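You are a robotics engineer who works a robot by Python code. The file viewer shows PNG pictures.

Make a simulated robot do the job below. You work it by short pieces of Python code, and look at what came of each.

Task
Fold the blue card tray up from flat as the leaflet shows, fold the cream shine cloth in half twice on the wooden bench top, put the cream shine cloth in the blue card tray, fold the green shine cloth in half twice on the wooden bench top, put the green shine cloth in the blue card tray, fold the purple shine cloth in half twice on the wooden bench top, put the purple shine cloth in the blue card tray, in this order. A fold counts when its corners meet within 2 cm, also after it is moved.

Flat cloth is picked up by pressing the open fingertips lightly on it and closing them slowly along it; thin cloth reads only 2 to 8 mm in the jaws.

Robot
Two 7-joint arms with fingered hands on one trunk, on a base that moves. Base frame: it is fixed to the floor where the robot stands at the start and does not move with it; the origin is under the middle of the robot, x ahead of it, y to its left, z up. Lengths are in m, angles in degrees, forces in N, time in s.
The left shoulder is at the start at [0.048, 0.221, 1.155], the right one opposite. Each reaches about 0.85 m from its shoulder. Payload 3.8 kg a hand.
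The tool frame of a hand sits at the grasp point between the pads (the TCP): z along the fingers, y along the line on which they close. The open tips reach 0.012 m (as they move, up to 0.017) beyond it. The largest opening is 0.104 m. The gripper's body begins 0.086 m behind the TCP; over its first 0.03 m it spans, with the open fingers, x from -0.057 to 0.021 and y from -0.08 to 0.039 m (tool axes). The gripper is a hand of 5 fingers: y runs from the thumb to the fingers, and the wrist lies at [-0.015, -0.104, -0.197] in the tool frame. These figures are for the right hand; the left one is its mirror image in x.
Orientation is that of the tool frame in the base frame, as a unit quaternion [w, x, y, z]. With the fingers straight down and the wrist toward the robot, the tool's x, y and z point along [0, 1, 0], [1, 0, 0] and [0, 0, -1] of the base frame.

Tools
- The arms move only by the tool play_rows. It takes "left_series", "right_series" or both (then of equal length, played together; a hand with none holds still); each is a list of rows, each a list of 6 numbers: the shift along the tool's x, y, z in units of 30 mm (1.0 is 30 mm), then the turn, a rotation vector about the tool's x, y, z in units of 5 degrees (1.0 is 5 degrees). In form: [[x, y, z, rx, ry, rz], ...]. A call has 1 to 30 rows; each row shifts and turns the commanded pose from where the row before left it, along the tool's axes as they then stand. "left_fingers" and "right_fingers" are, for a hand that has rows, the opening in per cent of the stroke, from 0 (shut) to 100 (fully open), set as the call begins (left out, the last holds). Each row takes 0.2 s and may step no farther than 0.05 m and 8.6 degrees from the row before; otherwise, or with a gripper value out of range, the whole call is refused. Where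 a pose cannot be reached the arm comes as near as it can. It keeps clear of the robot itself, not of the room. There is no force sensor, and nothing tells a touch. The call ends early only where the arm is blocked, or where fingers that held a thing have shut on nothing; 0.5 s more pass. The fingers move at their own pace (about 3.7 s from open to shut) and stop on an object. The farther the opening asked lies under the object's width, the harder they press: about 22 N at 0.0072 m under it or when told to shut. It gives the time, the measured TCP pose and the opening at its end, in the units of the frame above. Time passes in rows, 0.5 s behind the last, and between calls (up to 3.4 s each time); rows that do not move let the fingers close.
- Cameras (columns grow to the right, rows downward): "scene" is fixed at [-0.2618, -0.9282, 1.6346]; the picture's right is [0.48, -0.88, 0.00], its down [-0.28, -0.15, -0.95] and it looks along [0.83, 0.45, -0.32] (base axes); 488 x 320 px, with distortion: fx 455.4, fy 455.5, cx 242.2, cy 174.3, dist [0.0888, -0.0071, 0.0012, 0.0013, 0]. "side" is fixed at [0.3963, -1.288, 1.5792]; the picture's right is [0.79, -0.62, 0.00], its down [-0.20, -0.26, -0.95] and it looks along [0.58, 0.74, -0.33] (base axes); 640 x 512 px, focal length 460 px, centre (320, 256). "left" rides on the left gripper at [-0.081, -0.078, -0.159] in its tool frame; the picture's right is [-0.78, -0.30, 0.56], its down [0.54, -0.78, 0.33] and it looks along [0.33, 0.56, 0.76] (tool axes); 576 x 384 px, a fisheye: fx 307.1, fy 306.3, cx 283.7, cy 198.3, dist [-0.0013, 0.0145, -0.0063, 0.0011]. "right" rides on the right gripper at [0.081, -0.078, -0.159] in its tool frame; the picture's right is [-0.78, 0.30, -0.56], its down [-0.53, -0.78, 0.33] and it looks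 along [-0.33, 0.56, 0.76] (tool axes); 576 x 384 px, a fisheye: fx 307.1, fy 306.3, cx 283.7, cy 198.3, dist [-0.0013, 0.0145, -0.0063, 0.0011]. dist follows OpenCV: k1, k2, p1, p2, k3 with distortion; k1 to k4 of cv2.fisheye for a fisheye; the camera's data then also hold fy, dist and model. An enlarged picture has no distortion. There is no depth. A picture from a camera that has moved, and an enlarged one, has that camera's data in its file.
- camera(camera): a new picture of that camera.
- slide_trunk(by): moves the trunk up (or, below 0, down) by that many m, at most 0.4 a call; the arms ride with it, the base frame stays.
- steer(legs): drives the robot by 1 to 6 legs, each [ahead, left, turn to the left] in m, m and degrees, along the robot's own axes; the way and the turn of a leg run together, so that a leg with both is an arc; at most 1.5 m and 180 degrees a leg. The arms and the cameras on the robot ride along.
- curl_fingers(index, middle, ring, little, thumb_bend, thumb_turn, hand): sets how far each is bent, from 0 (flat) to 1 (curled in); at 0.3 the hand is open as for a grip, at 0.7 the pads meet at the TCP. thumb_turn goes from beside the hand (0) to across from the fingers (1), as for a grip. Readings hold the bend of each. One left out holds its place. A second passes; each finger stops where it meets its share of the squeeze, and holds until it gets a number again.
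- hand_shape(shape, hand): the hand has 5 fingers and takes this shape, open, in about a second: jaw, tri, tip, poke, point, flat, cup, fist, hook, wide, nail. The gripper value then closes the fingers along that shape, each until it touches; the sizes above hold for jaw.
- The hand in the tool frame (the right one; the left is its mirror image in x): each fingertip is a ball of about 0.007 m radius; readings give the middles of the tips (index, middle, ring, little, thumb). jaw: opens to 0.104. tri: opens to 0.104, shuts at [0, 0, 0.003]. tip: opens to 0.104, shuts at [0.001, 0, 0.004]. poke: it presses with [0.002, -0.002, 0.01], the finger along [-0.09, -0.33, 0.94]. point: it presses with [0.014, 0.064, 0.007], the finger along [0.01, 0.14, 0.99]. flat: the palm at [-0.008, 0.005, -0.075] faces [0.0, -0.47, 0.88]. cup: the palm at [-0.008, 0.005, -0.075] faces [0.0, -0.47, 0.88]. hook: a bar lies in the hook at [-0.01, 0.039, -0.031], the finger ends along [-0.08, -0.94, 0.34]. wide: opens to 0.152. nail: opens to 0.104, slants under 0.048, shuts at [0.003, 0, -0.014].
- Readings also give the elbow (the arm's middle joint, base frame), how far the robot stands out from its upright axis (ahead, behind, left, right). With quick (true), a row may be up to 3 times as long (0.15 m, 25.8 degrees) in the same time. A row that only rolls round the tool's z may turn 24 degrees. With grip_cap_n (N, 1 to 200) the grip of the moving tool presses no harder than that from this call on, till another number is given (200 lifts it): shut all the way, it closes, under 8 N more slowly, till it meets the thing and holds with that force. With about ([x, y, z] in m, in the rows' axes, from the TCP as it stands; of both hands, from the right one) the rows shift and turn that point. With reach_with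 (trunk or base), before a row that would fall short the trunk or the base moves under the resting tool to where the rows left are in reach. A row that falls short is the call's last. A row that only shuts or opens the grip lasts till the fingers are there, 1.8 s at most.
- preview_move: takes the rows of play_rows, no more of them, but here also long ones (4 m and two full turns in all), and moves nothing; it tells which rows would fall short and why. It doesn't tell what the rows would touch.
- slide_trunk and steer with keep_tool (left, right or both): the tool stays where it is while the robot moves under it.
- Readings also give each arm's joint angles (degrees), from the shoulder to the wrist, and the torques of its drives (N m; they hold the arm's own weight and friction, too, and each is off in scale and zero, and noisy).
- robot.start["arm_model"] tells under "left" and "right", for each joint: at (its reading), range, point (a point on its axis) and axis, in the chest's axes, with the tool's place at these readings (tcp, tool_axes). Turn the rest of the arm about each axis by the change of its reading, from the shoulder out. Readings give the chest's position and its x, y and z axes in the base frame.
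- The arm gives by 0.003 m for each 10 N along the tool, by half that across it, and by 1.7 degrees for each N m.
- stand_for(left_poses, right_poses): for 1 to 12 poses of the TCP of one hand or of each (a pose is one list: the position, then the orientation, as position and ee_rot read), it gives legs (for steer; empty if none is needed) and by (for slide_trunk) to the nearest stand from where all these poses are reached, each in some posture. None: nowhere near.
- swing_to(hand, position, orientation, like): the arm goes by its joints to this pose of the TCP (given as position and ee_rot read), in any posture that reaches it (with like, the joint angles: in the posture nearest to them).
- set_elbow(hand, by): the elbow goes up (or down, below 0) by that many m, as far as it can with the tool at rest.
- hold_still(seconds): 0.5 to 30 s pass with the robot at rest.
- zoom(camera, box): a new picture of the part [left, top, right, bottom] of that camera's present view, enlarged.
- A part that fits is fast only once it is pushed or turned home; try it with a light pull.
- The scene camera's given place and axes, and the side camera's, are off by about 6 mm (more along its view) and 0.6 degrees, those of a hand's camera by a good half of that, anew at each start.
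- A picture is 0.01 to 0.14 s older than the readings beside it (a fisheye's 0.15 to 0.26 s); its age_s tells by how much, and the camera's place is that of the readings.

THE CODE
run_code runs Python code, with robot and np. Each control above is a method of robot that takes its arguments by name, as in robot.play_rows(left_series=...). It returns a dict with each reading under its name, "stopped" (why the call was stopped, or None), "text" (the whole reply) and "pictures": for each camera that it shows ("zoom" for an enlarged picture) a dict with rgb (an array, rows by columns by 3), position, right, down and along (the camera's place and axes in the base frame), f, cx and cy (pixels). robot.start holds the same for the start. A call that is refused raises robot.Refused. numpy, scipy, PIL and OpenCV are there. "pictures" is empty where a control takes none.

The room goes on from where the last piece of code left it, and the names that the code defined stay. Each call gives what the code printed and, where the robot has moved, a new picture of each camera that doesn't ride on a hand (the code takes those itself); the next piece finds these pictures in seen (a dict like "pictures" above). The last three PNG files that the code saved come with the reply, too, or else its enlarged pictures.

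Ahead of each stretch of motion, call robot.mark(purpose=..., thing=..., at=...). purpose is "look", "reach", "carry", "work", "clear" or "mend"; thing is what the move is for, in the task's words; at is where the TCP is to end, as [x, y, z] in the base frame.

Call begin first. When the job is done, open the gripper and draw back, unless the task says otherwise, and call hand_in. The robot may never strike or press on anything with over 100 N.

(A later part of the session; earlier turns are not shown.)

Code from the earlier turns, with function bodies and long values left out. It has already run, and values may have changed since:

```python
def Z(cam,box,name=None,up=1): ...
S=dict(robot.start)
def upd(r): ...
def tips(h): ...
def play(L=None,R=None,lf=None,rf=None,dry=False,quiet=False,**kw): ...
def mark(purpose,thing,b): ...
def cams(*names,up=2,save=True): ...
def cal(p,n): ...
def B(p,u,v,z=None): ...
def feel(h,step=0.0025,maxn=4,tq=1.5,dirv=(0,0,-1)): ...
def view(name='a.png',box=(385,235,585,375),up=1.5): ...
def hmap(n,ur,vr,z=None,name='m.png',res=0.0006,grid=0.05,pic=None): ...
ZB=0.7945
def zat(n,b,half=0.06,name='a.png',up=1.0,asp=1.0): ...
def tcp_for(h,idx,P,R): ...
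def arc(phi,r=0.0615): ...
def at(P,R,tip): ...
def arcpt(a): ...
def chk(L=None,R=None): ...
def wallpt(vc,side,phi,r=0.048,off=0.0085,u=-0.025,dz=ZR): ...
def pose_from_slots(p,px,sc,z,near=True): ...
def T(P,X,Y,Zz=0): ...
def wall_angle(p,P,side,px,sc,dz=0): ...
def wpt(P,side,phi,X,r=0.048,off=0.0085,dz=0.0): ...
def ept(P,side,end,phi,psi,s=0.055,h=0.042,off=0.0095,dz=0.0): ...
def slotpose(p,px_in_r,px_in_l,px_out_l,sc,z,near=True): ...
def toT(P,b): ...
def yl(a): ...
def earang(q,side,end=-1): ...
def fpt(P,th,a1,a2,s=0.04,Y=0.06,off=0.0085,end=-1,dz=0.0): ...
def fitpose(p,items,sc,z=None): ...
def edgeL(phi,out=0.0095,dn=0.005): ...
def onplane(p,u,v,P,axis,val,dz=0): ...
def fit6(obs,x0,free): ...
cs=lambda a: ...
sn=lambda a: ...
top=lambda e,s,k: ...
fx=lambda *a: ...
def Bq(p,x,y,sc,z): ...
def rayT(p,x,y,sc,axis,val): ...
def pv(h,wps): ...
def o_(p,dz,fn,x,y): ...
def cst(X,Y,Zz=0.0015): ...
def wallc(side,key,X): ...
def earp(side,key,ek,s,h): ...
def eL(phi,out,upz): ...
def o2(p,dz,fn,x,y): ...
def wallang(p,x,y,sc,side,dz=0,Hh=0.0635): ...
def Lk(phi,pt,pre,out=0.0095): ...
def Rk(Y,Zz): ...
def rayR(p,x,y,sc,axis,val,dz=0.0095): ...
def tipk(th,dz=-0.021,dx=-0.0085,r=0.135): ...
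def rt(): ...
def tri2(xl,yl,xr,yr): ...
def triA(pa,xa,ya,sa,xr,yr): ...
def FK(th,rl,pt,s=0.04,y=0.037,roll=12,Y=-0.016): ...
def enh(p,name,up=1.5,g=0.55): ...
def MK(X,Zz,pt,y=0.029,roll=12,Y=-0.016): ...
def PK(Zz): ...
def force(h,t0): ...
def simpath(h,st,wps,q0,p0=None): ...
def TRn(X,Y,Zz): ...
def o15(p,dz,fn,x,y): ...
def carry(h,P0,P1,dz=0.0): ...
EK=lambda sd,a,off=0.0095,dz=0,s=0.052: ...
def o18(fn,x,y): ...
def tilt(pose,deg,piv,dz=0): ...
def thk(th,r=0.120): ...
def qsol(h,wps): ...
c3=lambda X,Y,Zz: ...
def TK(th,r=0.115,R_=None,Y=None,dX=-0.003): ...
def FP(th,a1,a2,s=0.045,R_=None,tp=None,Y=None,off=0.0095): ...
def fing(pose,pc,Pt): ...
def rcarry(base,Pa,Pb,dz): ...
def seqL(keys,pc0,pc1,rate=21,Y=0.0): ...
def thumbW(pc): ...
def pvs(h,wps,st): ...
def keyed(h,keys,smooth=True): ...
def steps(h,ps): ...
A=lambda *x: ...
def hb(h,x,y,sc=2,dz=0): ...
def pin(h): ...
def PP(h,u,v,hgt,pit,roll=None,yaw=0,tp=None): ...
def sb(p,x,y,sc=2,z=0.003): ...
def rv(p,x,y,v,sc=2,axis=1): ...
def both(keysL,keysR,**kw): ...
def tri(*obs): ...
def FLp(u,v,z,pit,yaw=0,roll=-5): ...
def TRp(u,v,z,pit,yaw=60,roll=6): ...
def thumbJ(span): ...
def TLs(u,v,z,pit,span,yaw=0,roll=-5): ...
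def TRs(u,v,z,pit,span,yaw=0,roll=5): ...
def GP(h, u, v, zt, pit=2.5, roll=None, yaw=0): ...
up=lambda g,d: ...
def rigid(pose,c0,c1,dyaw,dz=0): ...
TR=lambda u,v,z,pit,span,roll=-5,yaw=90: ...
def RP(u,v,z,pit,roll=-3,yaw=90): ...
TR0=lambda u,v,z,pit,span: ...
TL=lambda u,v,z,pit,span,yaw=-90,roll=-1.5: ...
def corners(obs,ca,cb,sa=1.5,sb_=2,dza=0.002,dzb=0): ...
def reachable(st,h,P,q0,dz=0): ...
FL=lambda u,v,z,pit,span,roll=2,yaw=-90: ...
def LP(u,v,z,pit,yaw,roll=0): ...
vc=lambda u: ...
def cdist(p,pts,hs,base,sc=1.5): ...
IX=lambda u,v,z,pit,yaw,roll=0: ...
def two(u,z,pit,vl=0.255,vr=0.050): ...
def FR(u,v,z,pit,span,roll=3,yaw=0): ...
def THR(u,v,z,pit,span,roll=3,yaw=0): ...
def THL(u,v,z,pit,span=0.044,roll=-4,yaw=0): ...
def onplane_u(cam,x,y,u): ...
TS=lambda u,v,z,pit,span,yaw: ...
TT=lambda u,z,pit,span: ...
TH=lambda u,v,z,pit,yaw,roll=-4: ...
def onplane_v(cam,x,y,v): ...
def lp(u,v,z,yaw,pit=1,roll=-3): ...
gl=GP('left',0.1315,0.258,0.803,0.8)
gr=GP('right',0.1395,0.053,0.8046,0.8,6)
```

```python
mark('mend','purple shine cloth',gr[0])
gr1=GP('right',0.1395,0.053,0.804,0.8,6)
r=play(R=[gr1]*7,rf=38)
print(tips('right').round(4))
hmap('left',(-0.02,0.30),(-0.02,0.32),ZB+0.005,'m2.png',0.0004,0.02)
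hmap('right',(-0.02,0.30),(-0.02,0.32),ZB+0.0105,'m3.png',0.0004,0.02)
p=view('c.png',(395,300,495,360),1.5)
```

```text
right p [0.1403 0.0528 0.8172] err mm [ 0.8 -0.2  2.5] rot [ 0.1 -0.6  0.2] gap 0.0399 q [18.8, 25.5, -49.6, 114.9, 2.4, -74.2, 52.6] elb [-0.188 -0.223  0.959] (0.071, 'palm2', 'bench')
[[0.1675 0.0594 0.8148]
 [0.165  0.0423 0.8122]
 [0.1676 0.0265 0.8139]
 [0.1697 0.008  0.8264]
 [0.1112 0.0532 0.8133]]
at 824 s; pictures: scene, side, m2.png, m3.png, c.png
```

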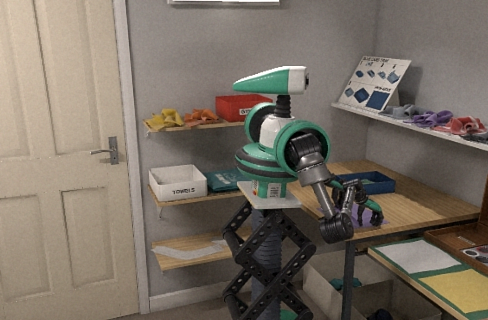

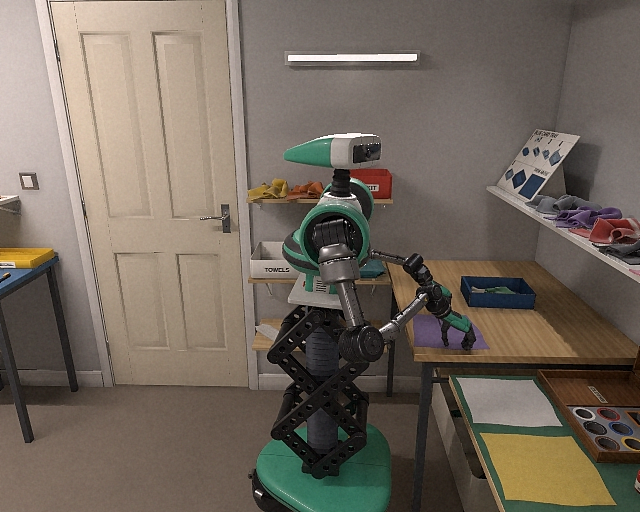

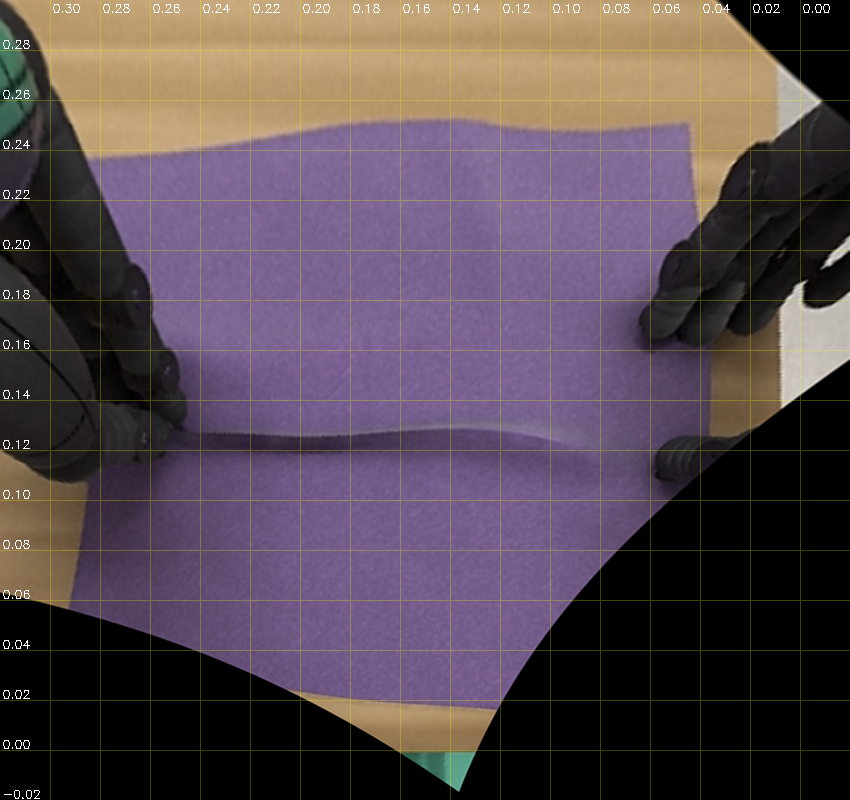

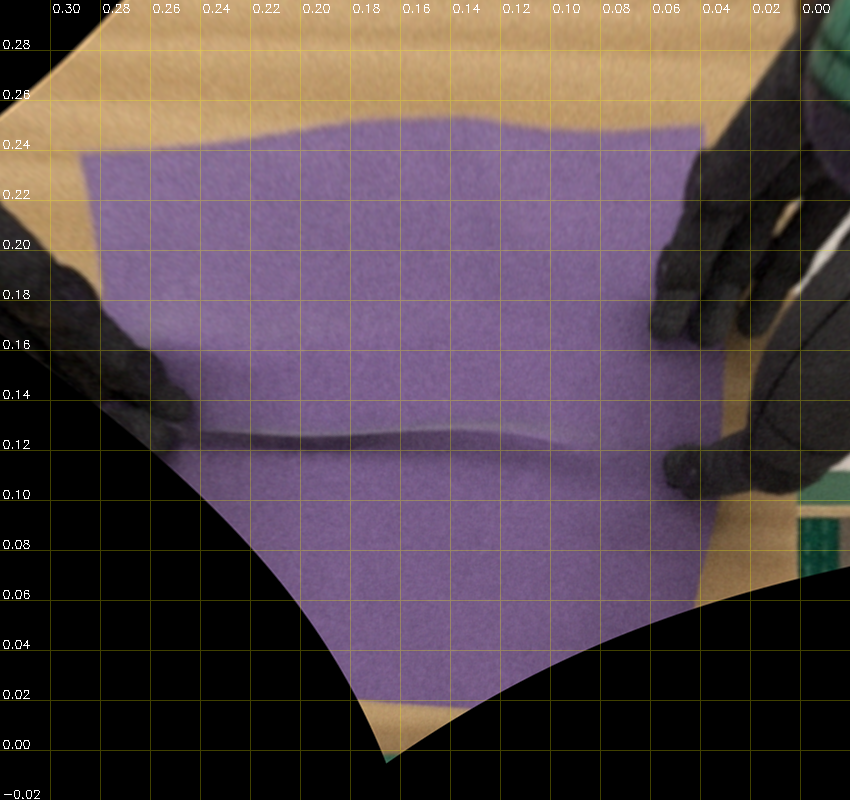

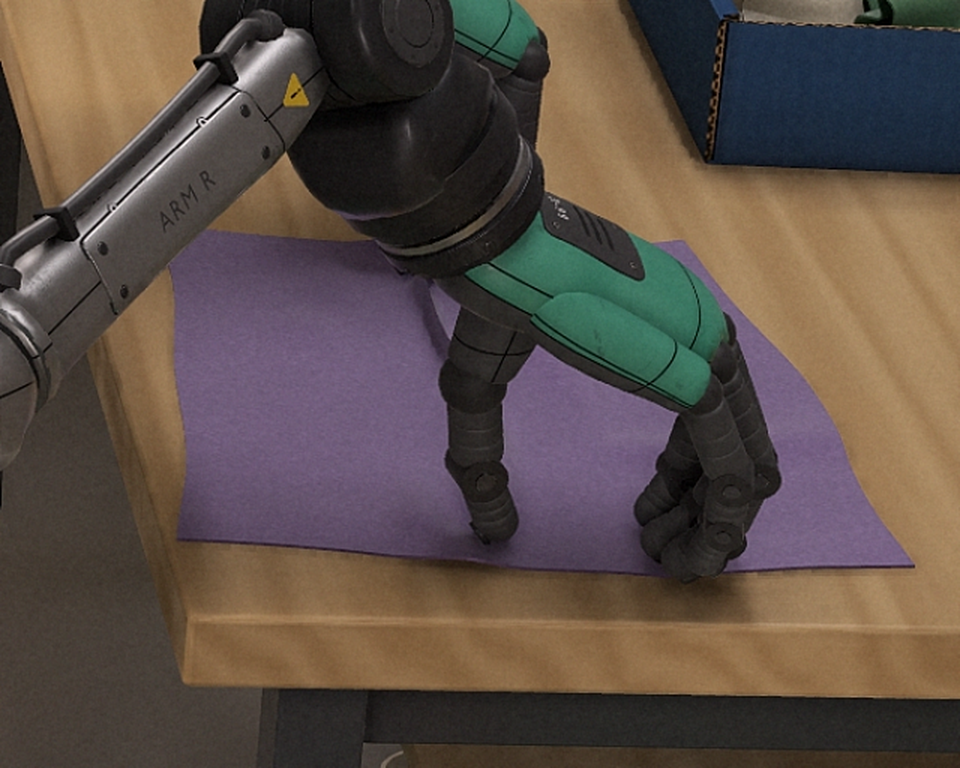

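```python
print(sb(p,178,541,1.5,0.001),sb(p,914,566,1.5,0.001))
gr=GP('right',0.124,0.0545,0.8022,3.0,4.5)
r=both(None,[(2,up(gr1,0.009)),(5,up(gr,0.011)),(8,gr)])
print(tips('right').round(4))
p=view('a.png',(425,320,485,360),1.5)
```

```text
[0.0021 0.0546 0.7955] [0.252  0.0457 0.7955]
(np.float64(0.0075), np.float64(1.3))
 chk right err 0.0 (0.067, 'palm2', 'bench') [ 17.  26. -52. 117.  -3. -75.  55.] [-0.2   -0.226  0.958]
 armarm (0.016, 'cam', 'cam')
right p [0.1235 0.0545 0.8177] err mm [-0.5  0.   4.8] rot [ 0.4 -0.3  0.2] gap 0.0409 q [16.4, 26.4, -51.1, 118.0, -2.1, -74.8, 54.1] elb [-0.2   -0.226  0.957] (0.073, 'palm2', 'bench')
[[0.1507 0.061  0.8161]
 [0.1513 0.0441 0.8144]
 [0.1508 0.0281 0.8158]
 [0.1526 0.0099 0.8288]
 [0.0948 0.0549 0.8134]]
at 826 s; pictures: scene, side, a.png
```

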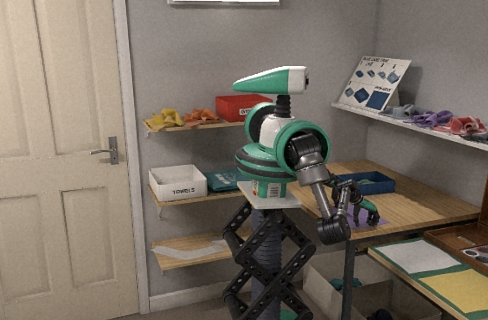

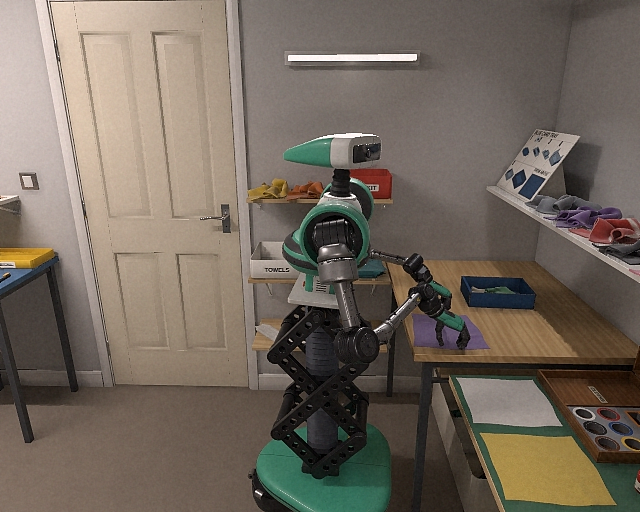

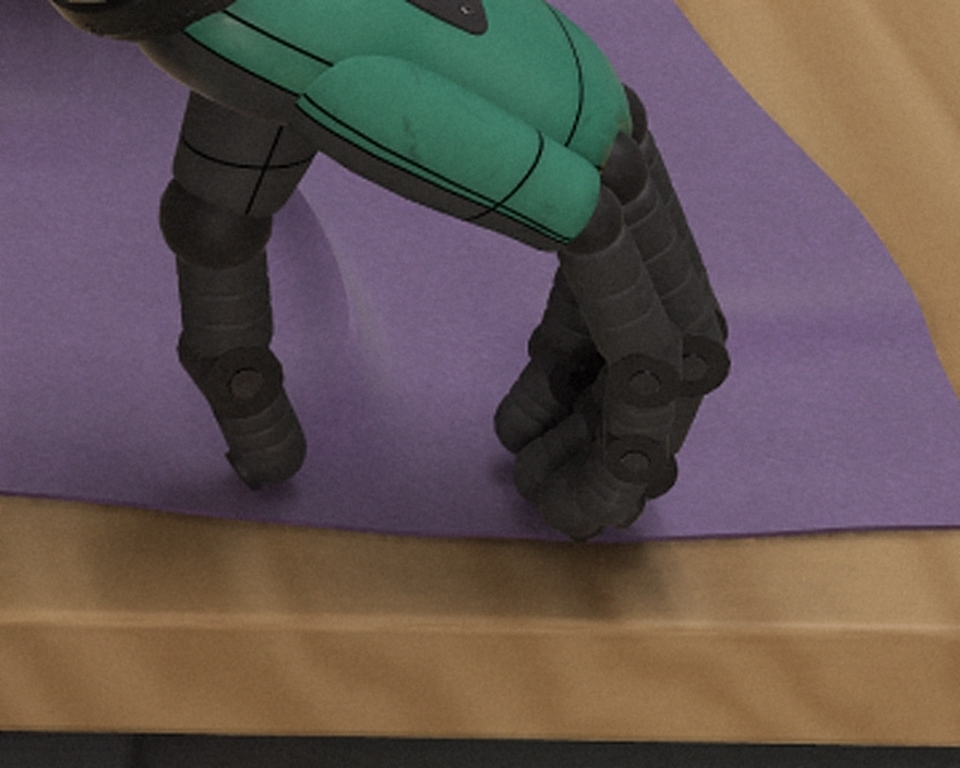

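```python
gr=GP('right',0.124,0.0545,0.8020,1.7,4.5)
mark('work','purple shine cloth',gr[0])
r=both(None,[(2,gr)]);print(tips('right').round(4))
r=play(R=[gr]*8,rf=0)
print(S['right_fingertips'],tips('right').round(4))
p=view('a.png',(405,305,495,360),1.5)
p1=zat('left',A(0.125,0.06,0.805),0.045,'b.png',1.2)
hmap('left',(-0.02,0.30),(-0.02,0.32),ZB+0.005,'m2.png',0.0004,0.02)
```

```text
(np.float64(0.0001), np.float64(0.7))
 chk right err 0.0001 (0.067, 'palm2', 'bench') [ 17.  26. -51. 117.  -1. -75.  54.] [-0.198 -0.223  0.957]
 armarm (0.016, 'cam', 'cam')
right p [0.1236 0.0548 0.8175] err mm [-0.4  0.3  4.8] rot [-0.  -0.1  0.3] gap 0.0393 q [17.9, 26.3, -51.6, 117.5, -0.4, -76.3, 54.0] elb [-0.193 -0.226  0.959] (0.073, 'palm2', 'bench')
[[0.1508 0.0613 0.8151]
 [0.1496 0.0437 0.8132]
 [0.151  0.0284 0.8151]
 [0.1531 0.0103 0.8282]
 [0.0956 0.054  0.8137]]
right p [0.124  0.0542 0.8162] err mm [ 0.  -0.3  3.5] rot [-0.2 -0.4  0.1] gap 0.0 q [17.7, 26.4, -51.8, 117.4, -0.9, -75.9, 54.3] elb [-0.194 -0.226  0.959] (0.071, 'palm2', 'bench')
[[0.0061, -0.0008, 0.0031], [-0.0074, -0.0022, 0.0031], [-0.0276, 0.0004, 0.0007], [-0.0435, 0.0026, -0.012], [0.0007, -0.0149, 0.002]] [[0.1233 0.0605 0.8135]
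 [0.122  0.0471 0.8125]
 [0.1246 0.0268 0.8134]
 [0.1264 0.0099 0.825 ]
 [0.1092 0.055  0.8137]]
at 831 s; pictures: scene, side, a.png, b.png, m2.png
```

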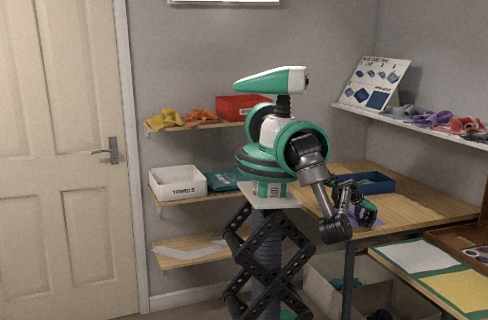

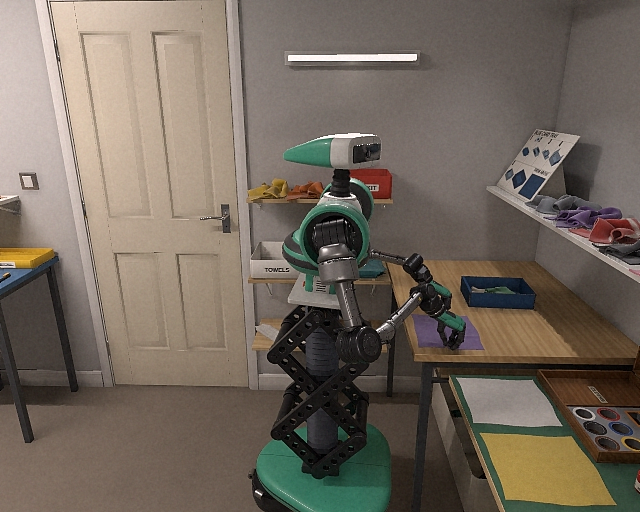

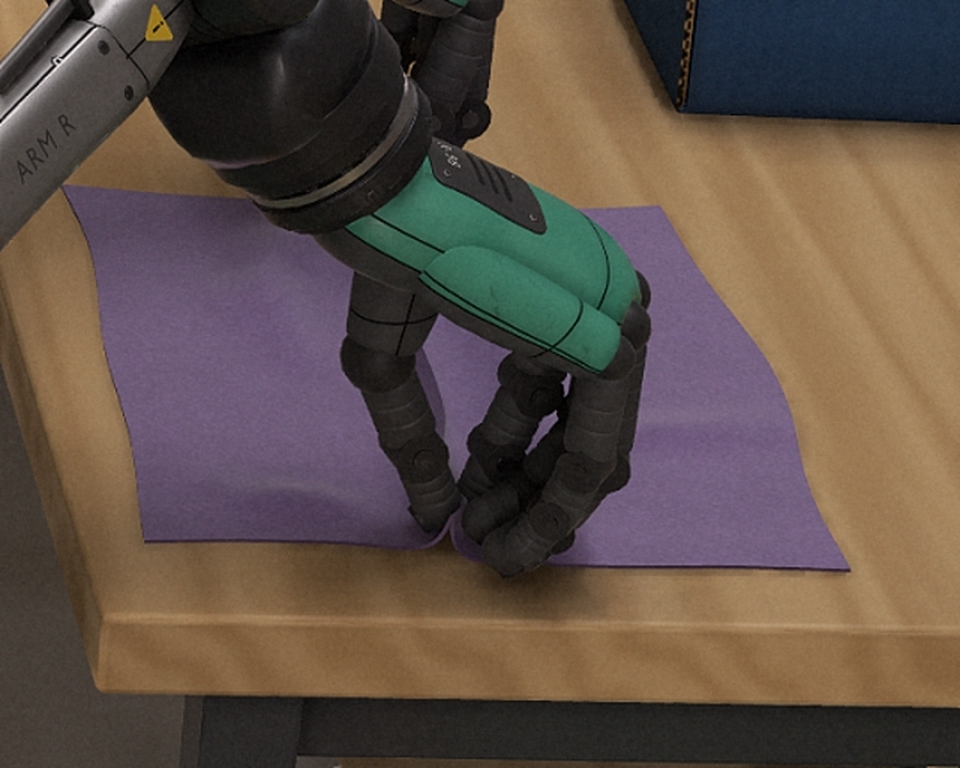

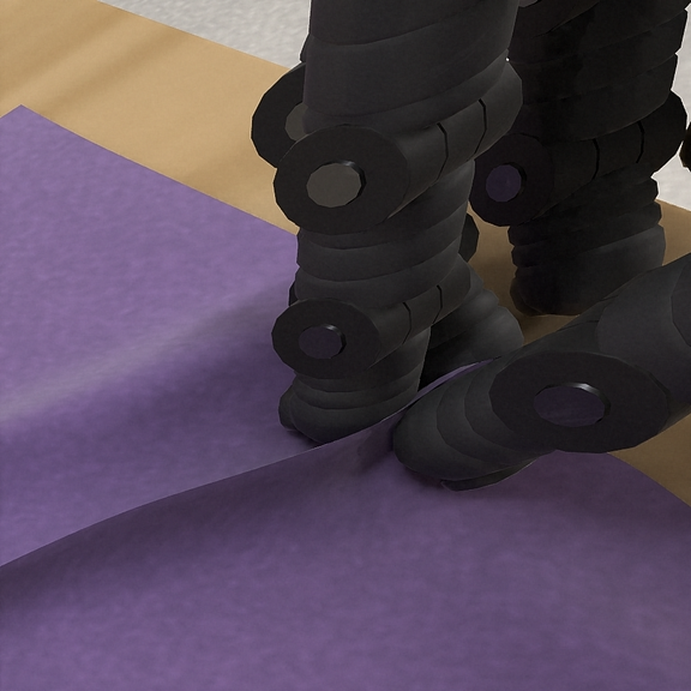

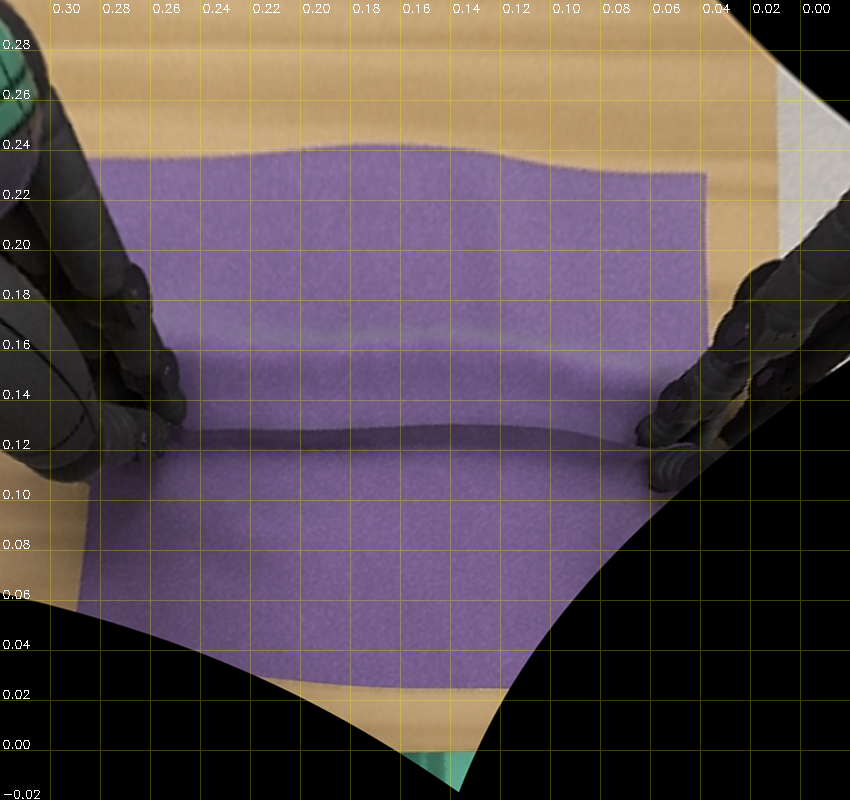

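```python
print('NR',sb(p,145,541,1.5,0.001),'FR',sb(p,851,570,1.5,0.001),'NL',sb(p,64,186,1.5,0.001),'FL',sb(p,660,206,1.5,0.001))
tw=lambda u,z,pit,du=0.003: (GP('left',u,0.258,z,pit),GP('right',u+du,0.054,z,pit,5.5))
K=[(5,(0.125,0.85,-2,-0.003)),(13,(0.112,0.924,-10,0.003))]
KL=[(n,tw(*k)[0]) for n,k in K];KR=[(n,tw(*k)[1]) for n,k in K]
mark('work','purple shine cloth',KL[-1][1][0])
r=both(KL,KR)
print(S['left_fingertips'],S['right_fingertips'])
p=view('a.png',(405,285,495,355),1.5)
pc=cal(Z('scene',[325,180,395,235],'c.png',2),'scene')
hp=cams('left','right',up=1.5)
```

```text
NR [0.018  0.0495 0.7955] FR [0.2322 0.0389 0.7955] NL [0.0294 0.2992 0.7955] FL [0.239  0.2895 0.7955]
(np.float64(0.0119), np.float64(1.3)) (np.float64(0.0117), np.float64(1.3))
 chk left err 0.0 (0.066, 'palm2', 'bench') [ 11.  46. -19. 138.  33. -95.  52.] [-0.151  0.527  1.014]
 chk right err 0.0001 (0.073, 'palm2', 'bench') [  30.   19.  -43.  124.   19. -104.   49.] [-0.13  -0.2    0.974]
 armarm (0.017, 'cam', 'cam')
left p [0.1123 0.2577 0.9274] err mm [ 0.3 -0.3 -0.1] rot [ 0.2 -0.3 -0.1] gap 0.0 q [10.5, 45.7, -18.9, 138.2, 32.3, -95.3, 51.8] elb [-0.151  0.525  1.012] (0.113, 'elb', 'upper')
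right p [0.1147 0.053  0.934 ] err mm [-0.3 -1.  -0.7] rot [-0.2 -0.2  0.2] gap 0.0 q [29.4, 18.7, -42.0, 124.2, 18.3, -104.6, 48.0] elb [-0.132 -0.198  0.972] (0.186, 'palm2', 'bench')
[[-0.007, 0.0031, 0.0038], [0.0116, -0.0001, 0.0039], [0.0259, -0.0003, -0.0003], [0.0431, 0.0018, -0.0124], [0.0001, -0.0088, 0.0013]] [[0.0061, -0.0008, 0.0031], [-0.0074, -0.0022, 0.0031], [-0.0276, 0.0004, 0.0007], [-0.0435, 0.0026, -0.012], [0.0007, -0.0149, 0.002]]
at 835 s; pictures: scene, side, a.png, c.png, h.png
```

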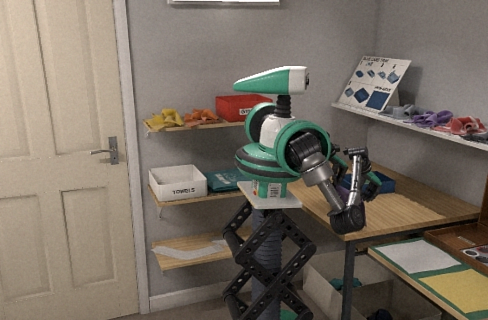

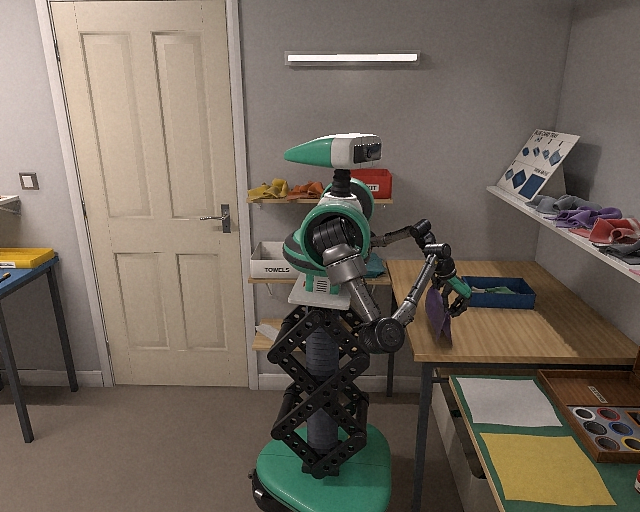

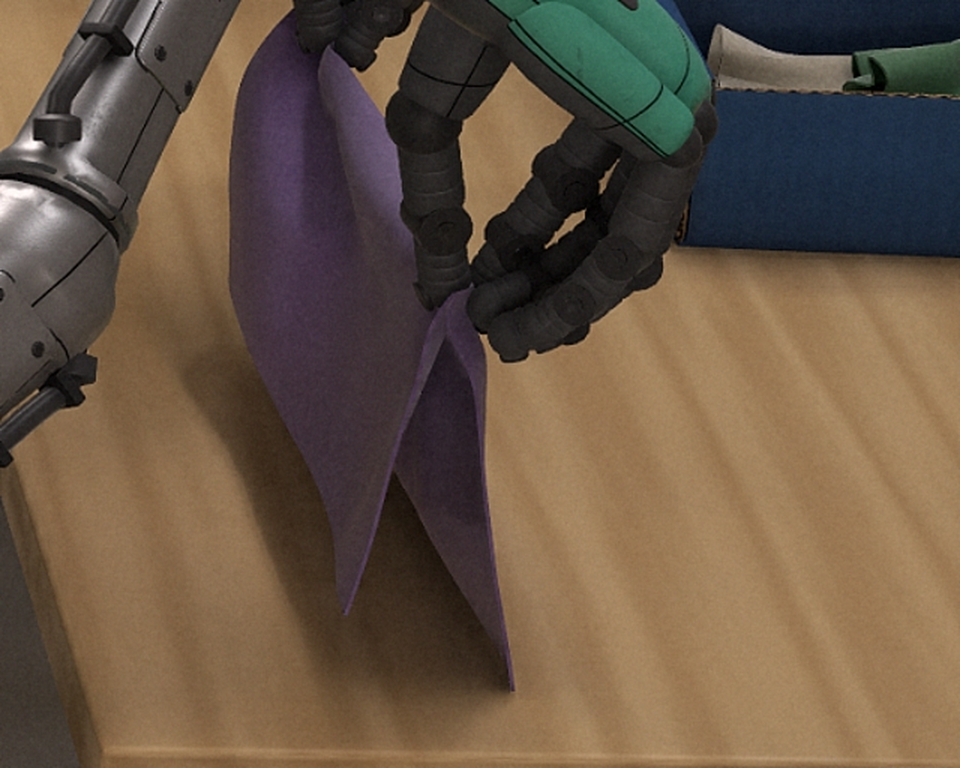

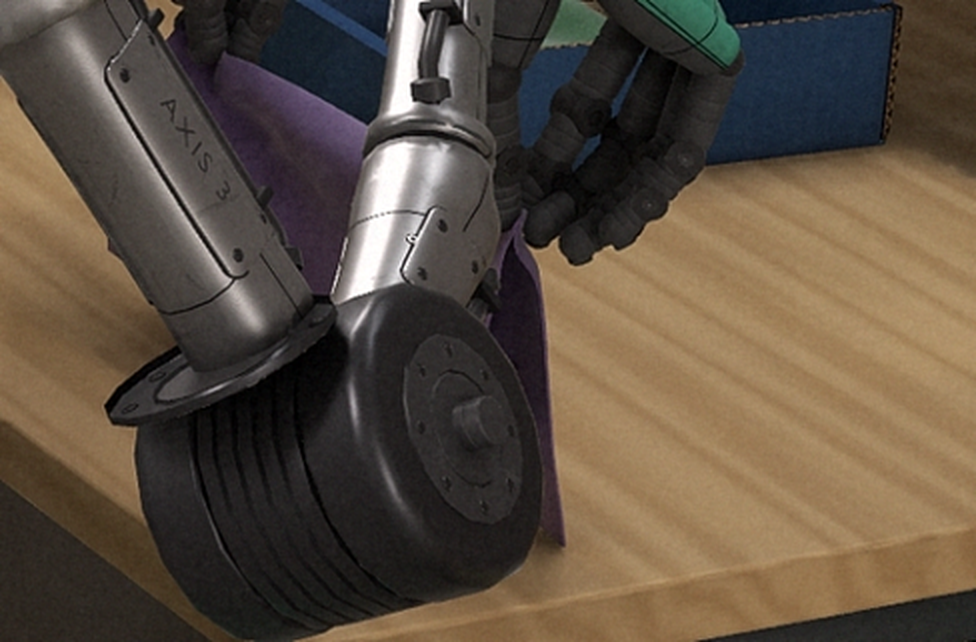

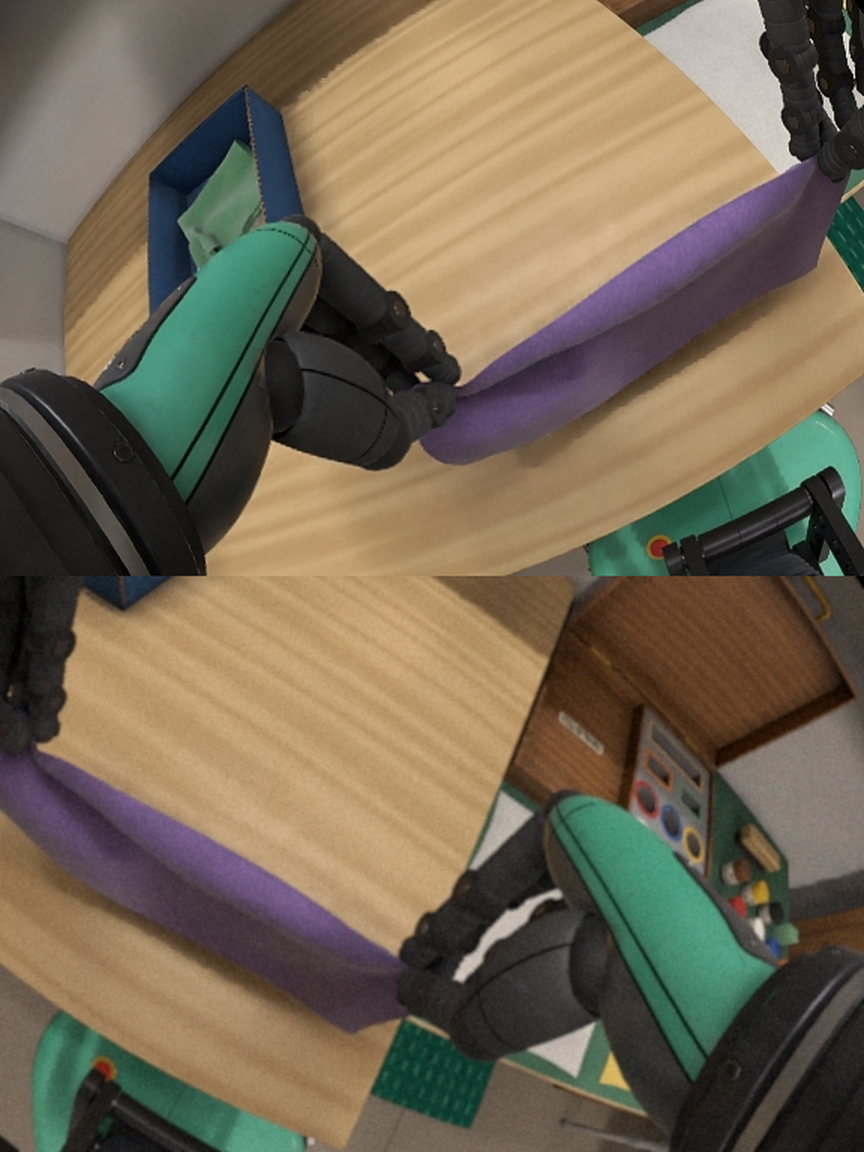

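```python
print(tri((p,513/1.5,691/1.5,0),(pc,564/2,545/2,0)))
K=[(3,(0.123,0.908,-12)),(6,(0.146,0.888,-14)),(10,(0.180,0.863,-16)),(14,(0.216,0.839,-18)),(19,(0.250,0.817,-20))]
KL=[(n,tw(*k)[0]) for n,k in K];KR=[(n,tw(*k)[1]) for n,k in K]
mark('work','purple shine cloth',KL[-1][1][0])
r=both(KL,KR)
p=view('a.png',(425,300,505,360),1.5)
pc=cal(Z('scene',[335,195,405,240],'c.png',2),'scene')
hp=cams('left','right',up=1.5)
```

```text
[0.1283 0.0369 0.7995]
(np.float64(0.0113), np.float64(0.8)) (np.float64(0.0113), np.float64(0.8))
 chk left err 0.0001 (0.067, 'palm2', 'bench') [ 31.  30. -30.  91.  34. -84.  35.] [-0.067  0.451  1.   ]
 chk right err 0.0001 (0.074, 'palm2', 'bench') [ 44.   6. -41.  74.  24. -84.  34.] [-0.063 -0.141  1.008]
 armarm (0.019, 'cam', 'cam')
left p [0.2503 0.2572 0.8209] err mm [ 0.3 -0.8  0.4] rot [ 0.2 -0.4 -0.1] gap 0.0 q [31.1, 30.1, -29.8, 91.5, 33.0, -84.0, 34.7] elb [-0.068  0.45   0.999] (0.068, 'palm2', 'bench')
right p [0.2531 0.0539 0.8276] err mm [ 0.1 -0.1 -0.1] rot [-0.2 -0.3  0.2] gap 0.0 q [45.5, 8.1, -44.9, 73.9, 27.2, -83.1, 36.6] elb [-0.059 -0.151  1.014] (0.074, 'palm2', 'bench')
at 840 s; pictures: scene, side, a.png, c.png, h.png
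```

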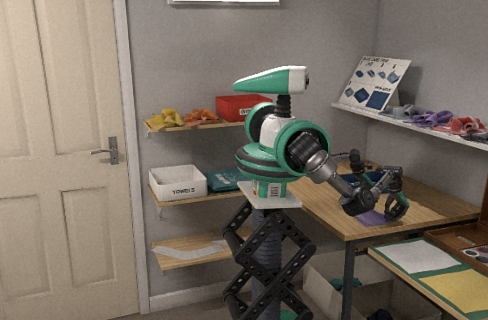

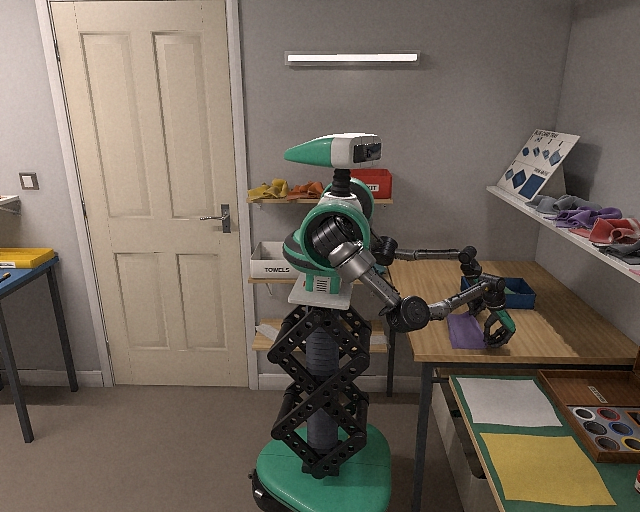

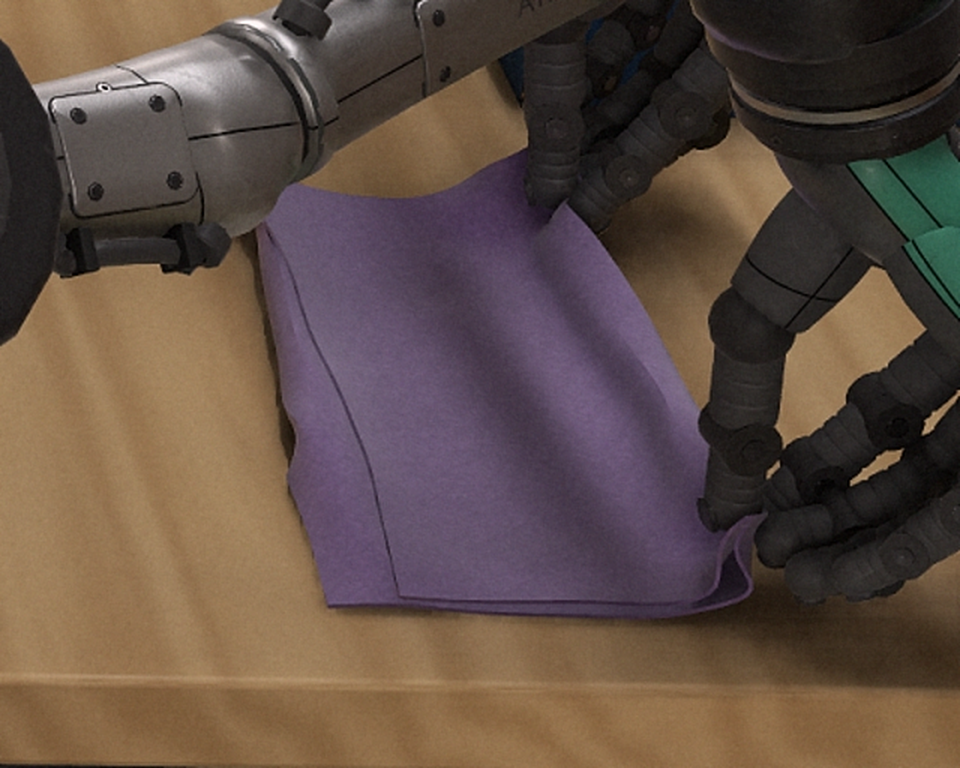

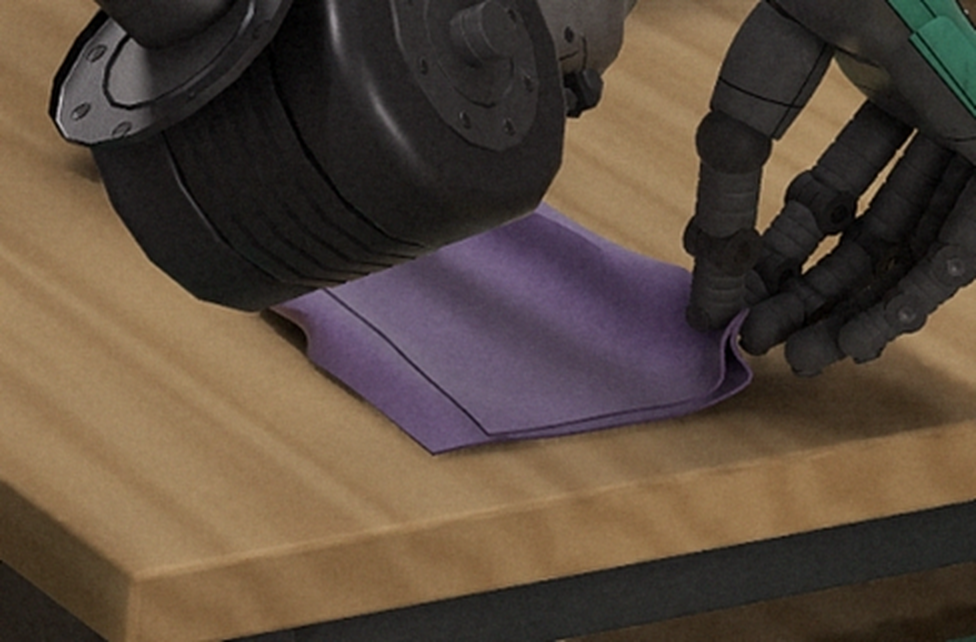

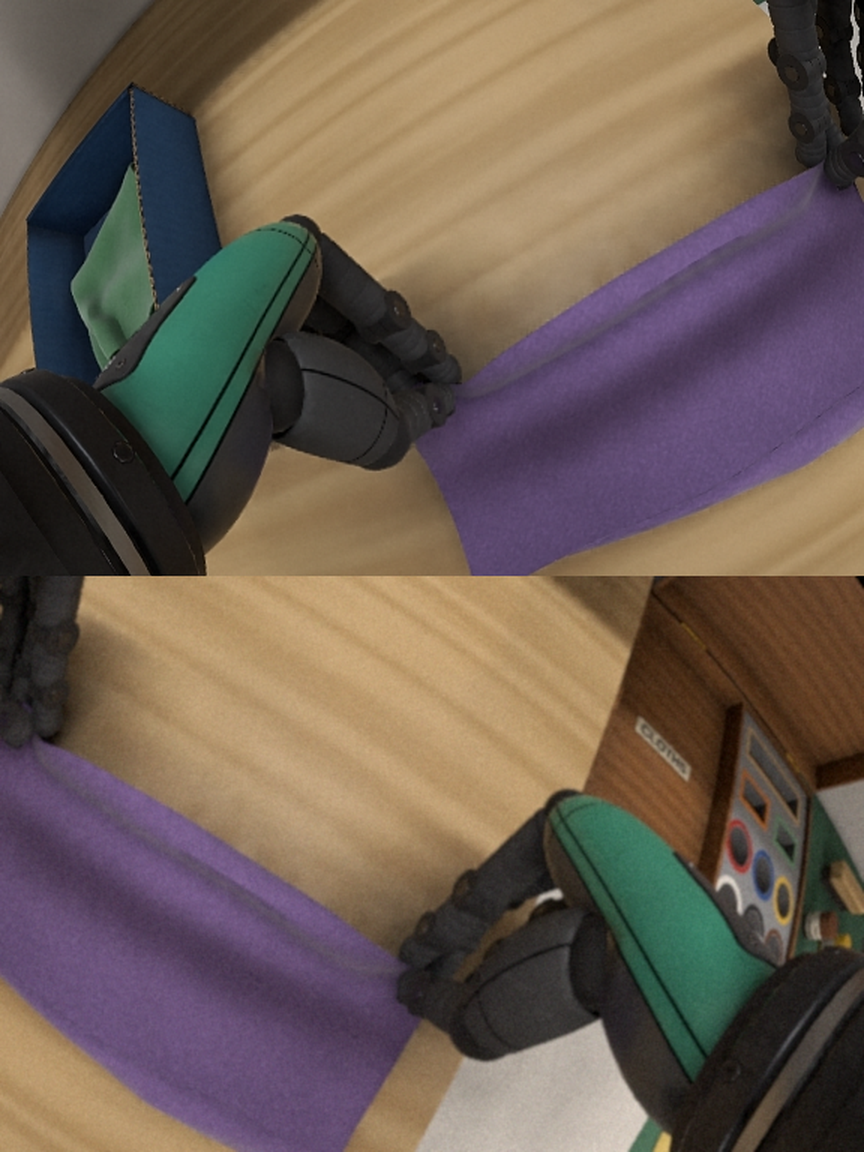

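```python
print(sb(p,402,596,1.5,0.004),sb(p,328,605,1.5,0.001))
p2=view('a.png',(440,312,464,345),1.5)
pl=zat('left',A(0.145,0.22,0.80),0.06,'b.png',1.3)
pr=zat('right',A(0.14,0.2,0.80),0.08,'c.png',1.3)
```

```text
[0.1481 0.0456 0.7985] [0.1281 0.0452 0.7955]
at 840 s; pictures: a.png, b.png, c.png
```

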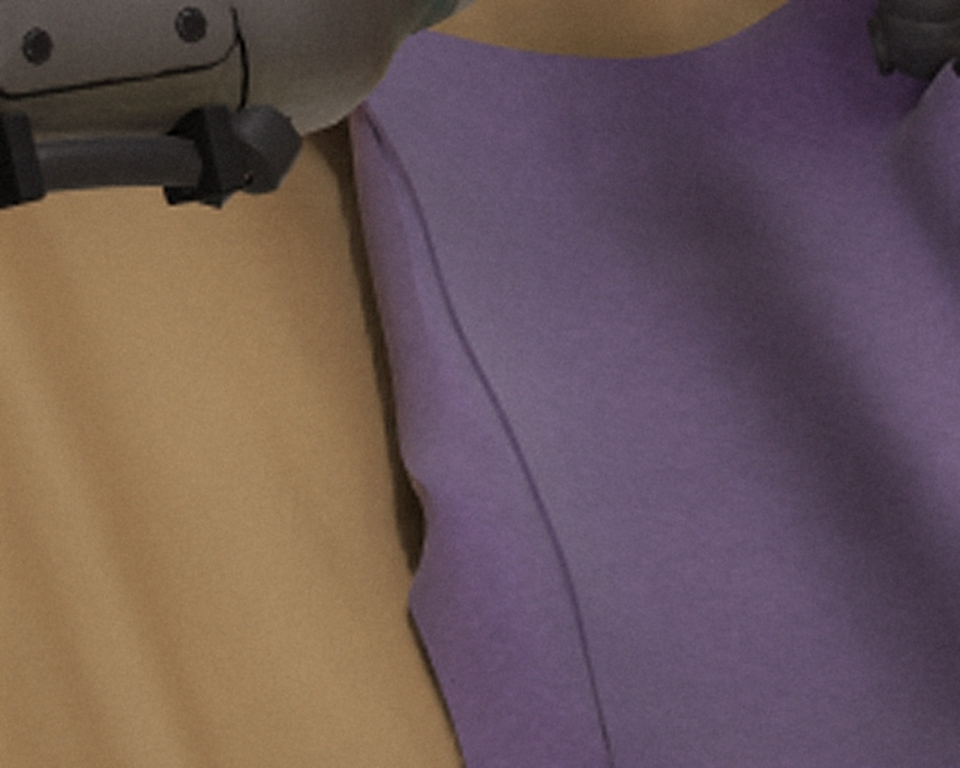

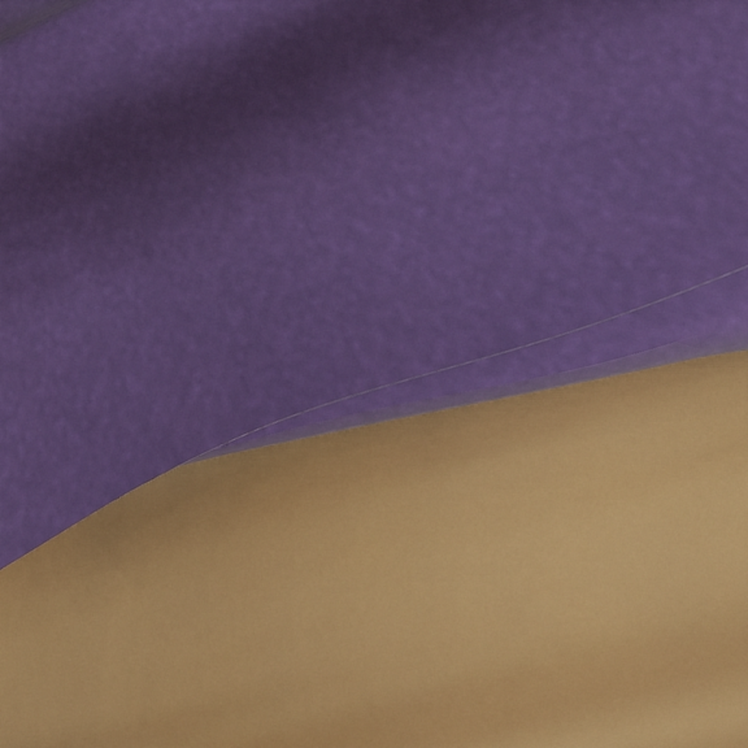

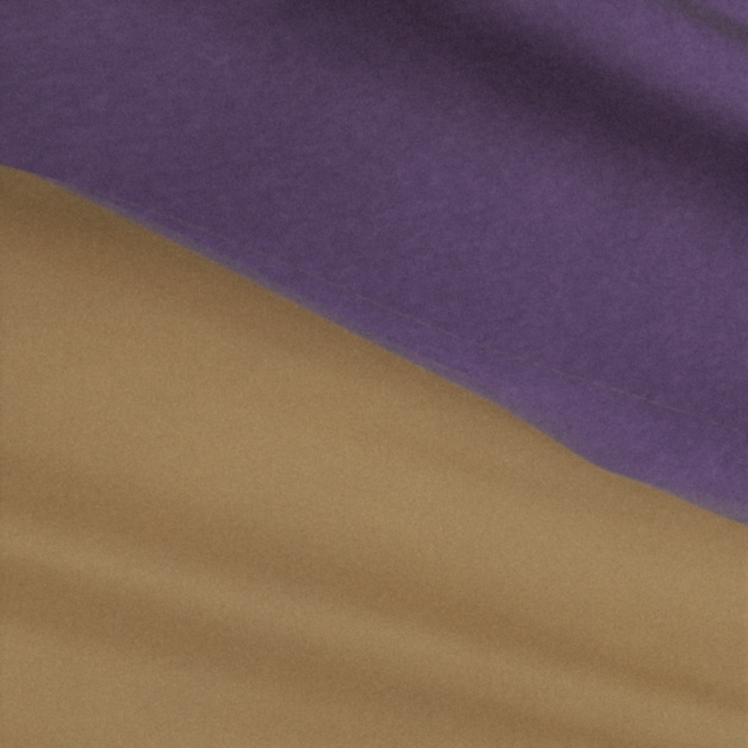

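```python
K=[(5,(0.243,0.868,-17)),(11,(0.207,0.912,-14))]
KL=[(n,tw(*k)[0]) for n,k in K];KR=[(n,tw(*k)[1]) for n,k in K]
mark('mend','purple shine cloth',KL[-1][1][0])
r=both(KL,KR)
p=view('a.png',(425,285,505,355),1.5)
pc=cal(Z('scene',[335,180,405,235],'c.png',2),'scene')
hp=cams('left','right',up=1.5)
```

```text
(np.float64(0.012), np.float64(0.7)) (np.float64(0.012), np.float64(0.7))
 chk left err 0.0001 (0.074, 'palm2', 'bench') [ 27.  37. -24. 114.  35. -95.  42.] [-0.086  0.483  1.009]
 chk right err 0.0001 (0.081, 'palm2', 'bench') [ 43.  14. -43.  99.  27. -97.  44.] [-0.072 -0.181  1.01 ]
 armarm (0.019, 'cam', 'cam')
left p [0.2065 0.2572 0.9162] err mm [-0.5 -0.8  0.7] rot [-0.   0.3 -0.1] gap 0.0 q [28.0, 37.5, -24.8, 114.5, 36.0, -94.8, 42.5] elb [-0.084  0.485  1.011] (0.147, 'elb', 'upper')
right p [0.2101 0.0525 0.9228] err mm [ 0.1 -1.5  0.1] rot [0.2 0.1 0. ] gap 0.0 q [45.6, 16.6, -45.6, 99.4, 30.0, -95.5, 46.0] elb [-0.067 -0.193  1.018] (0.172, 'palm2', 'bench')
at 843 s; pictures: scene, side, a.png, c.png, h.png
```

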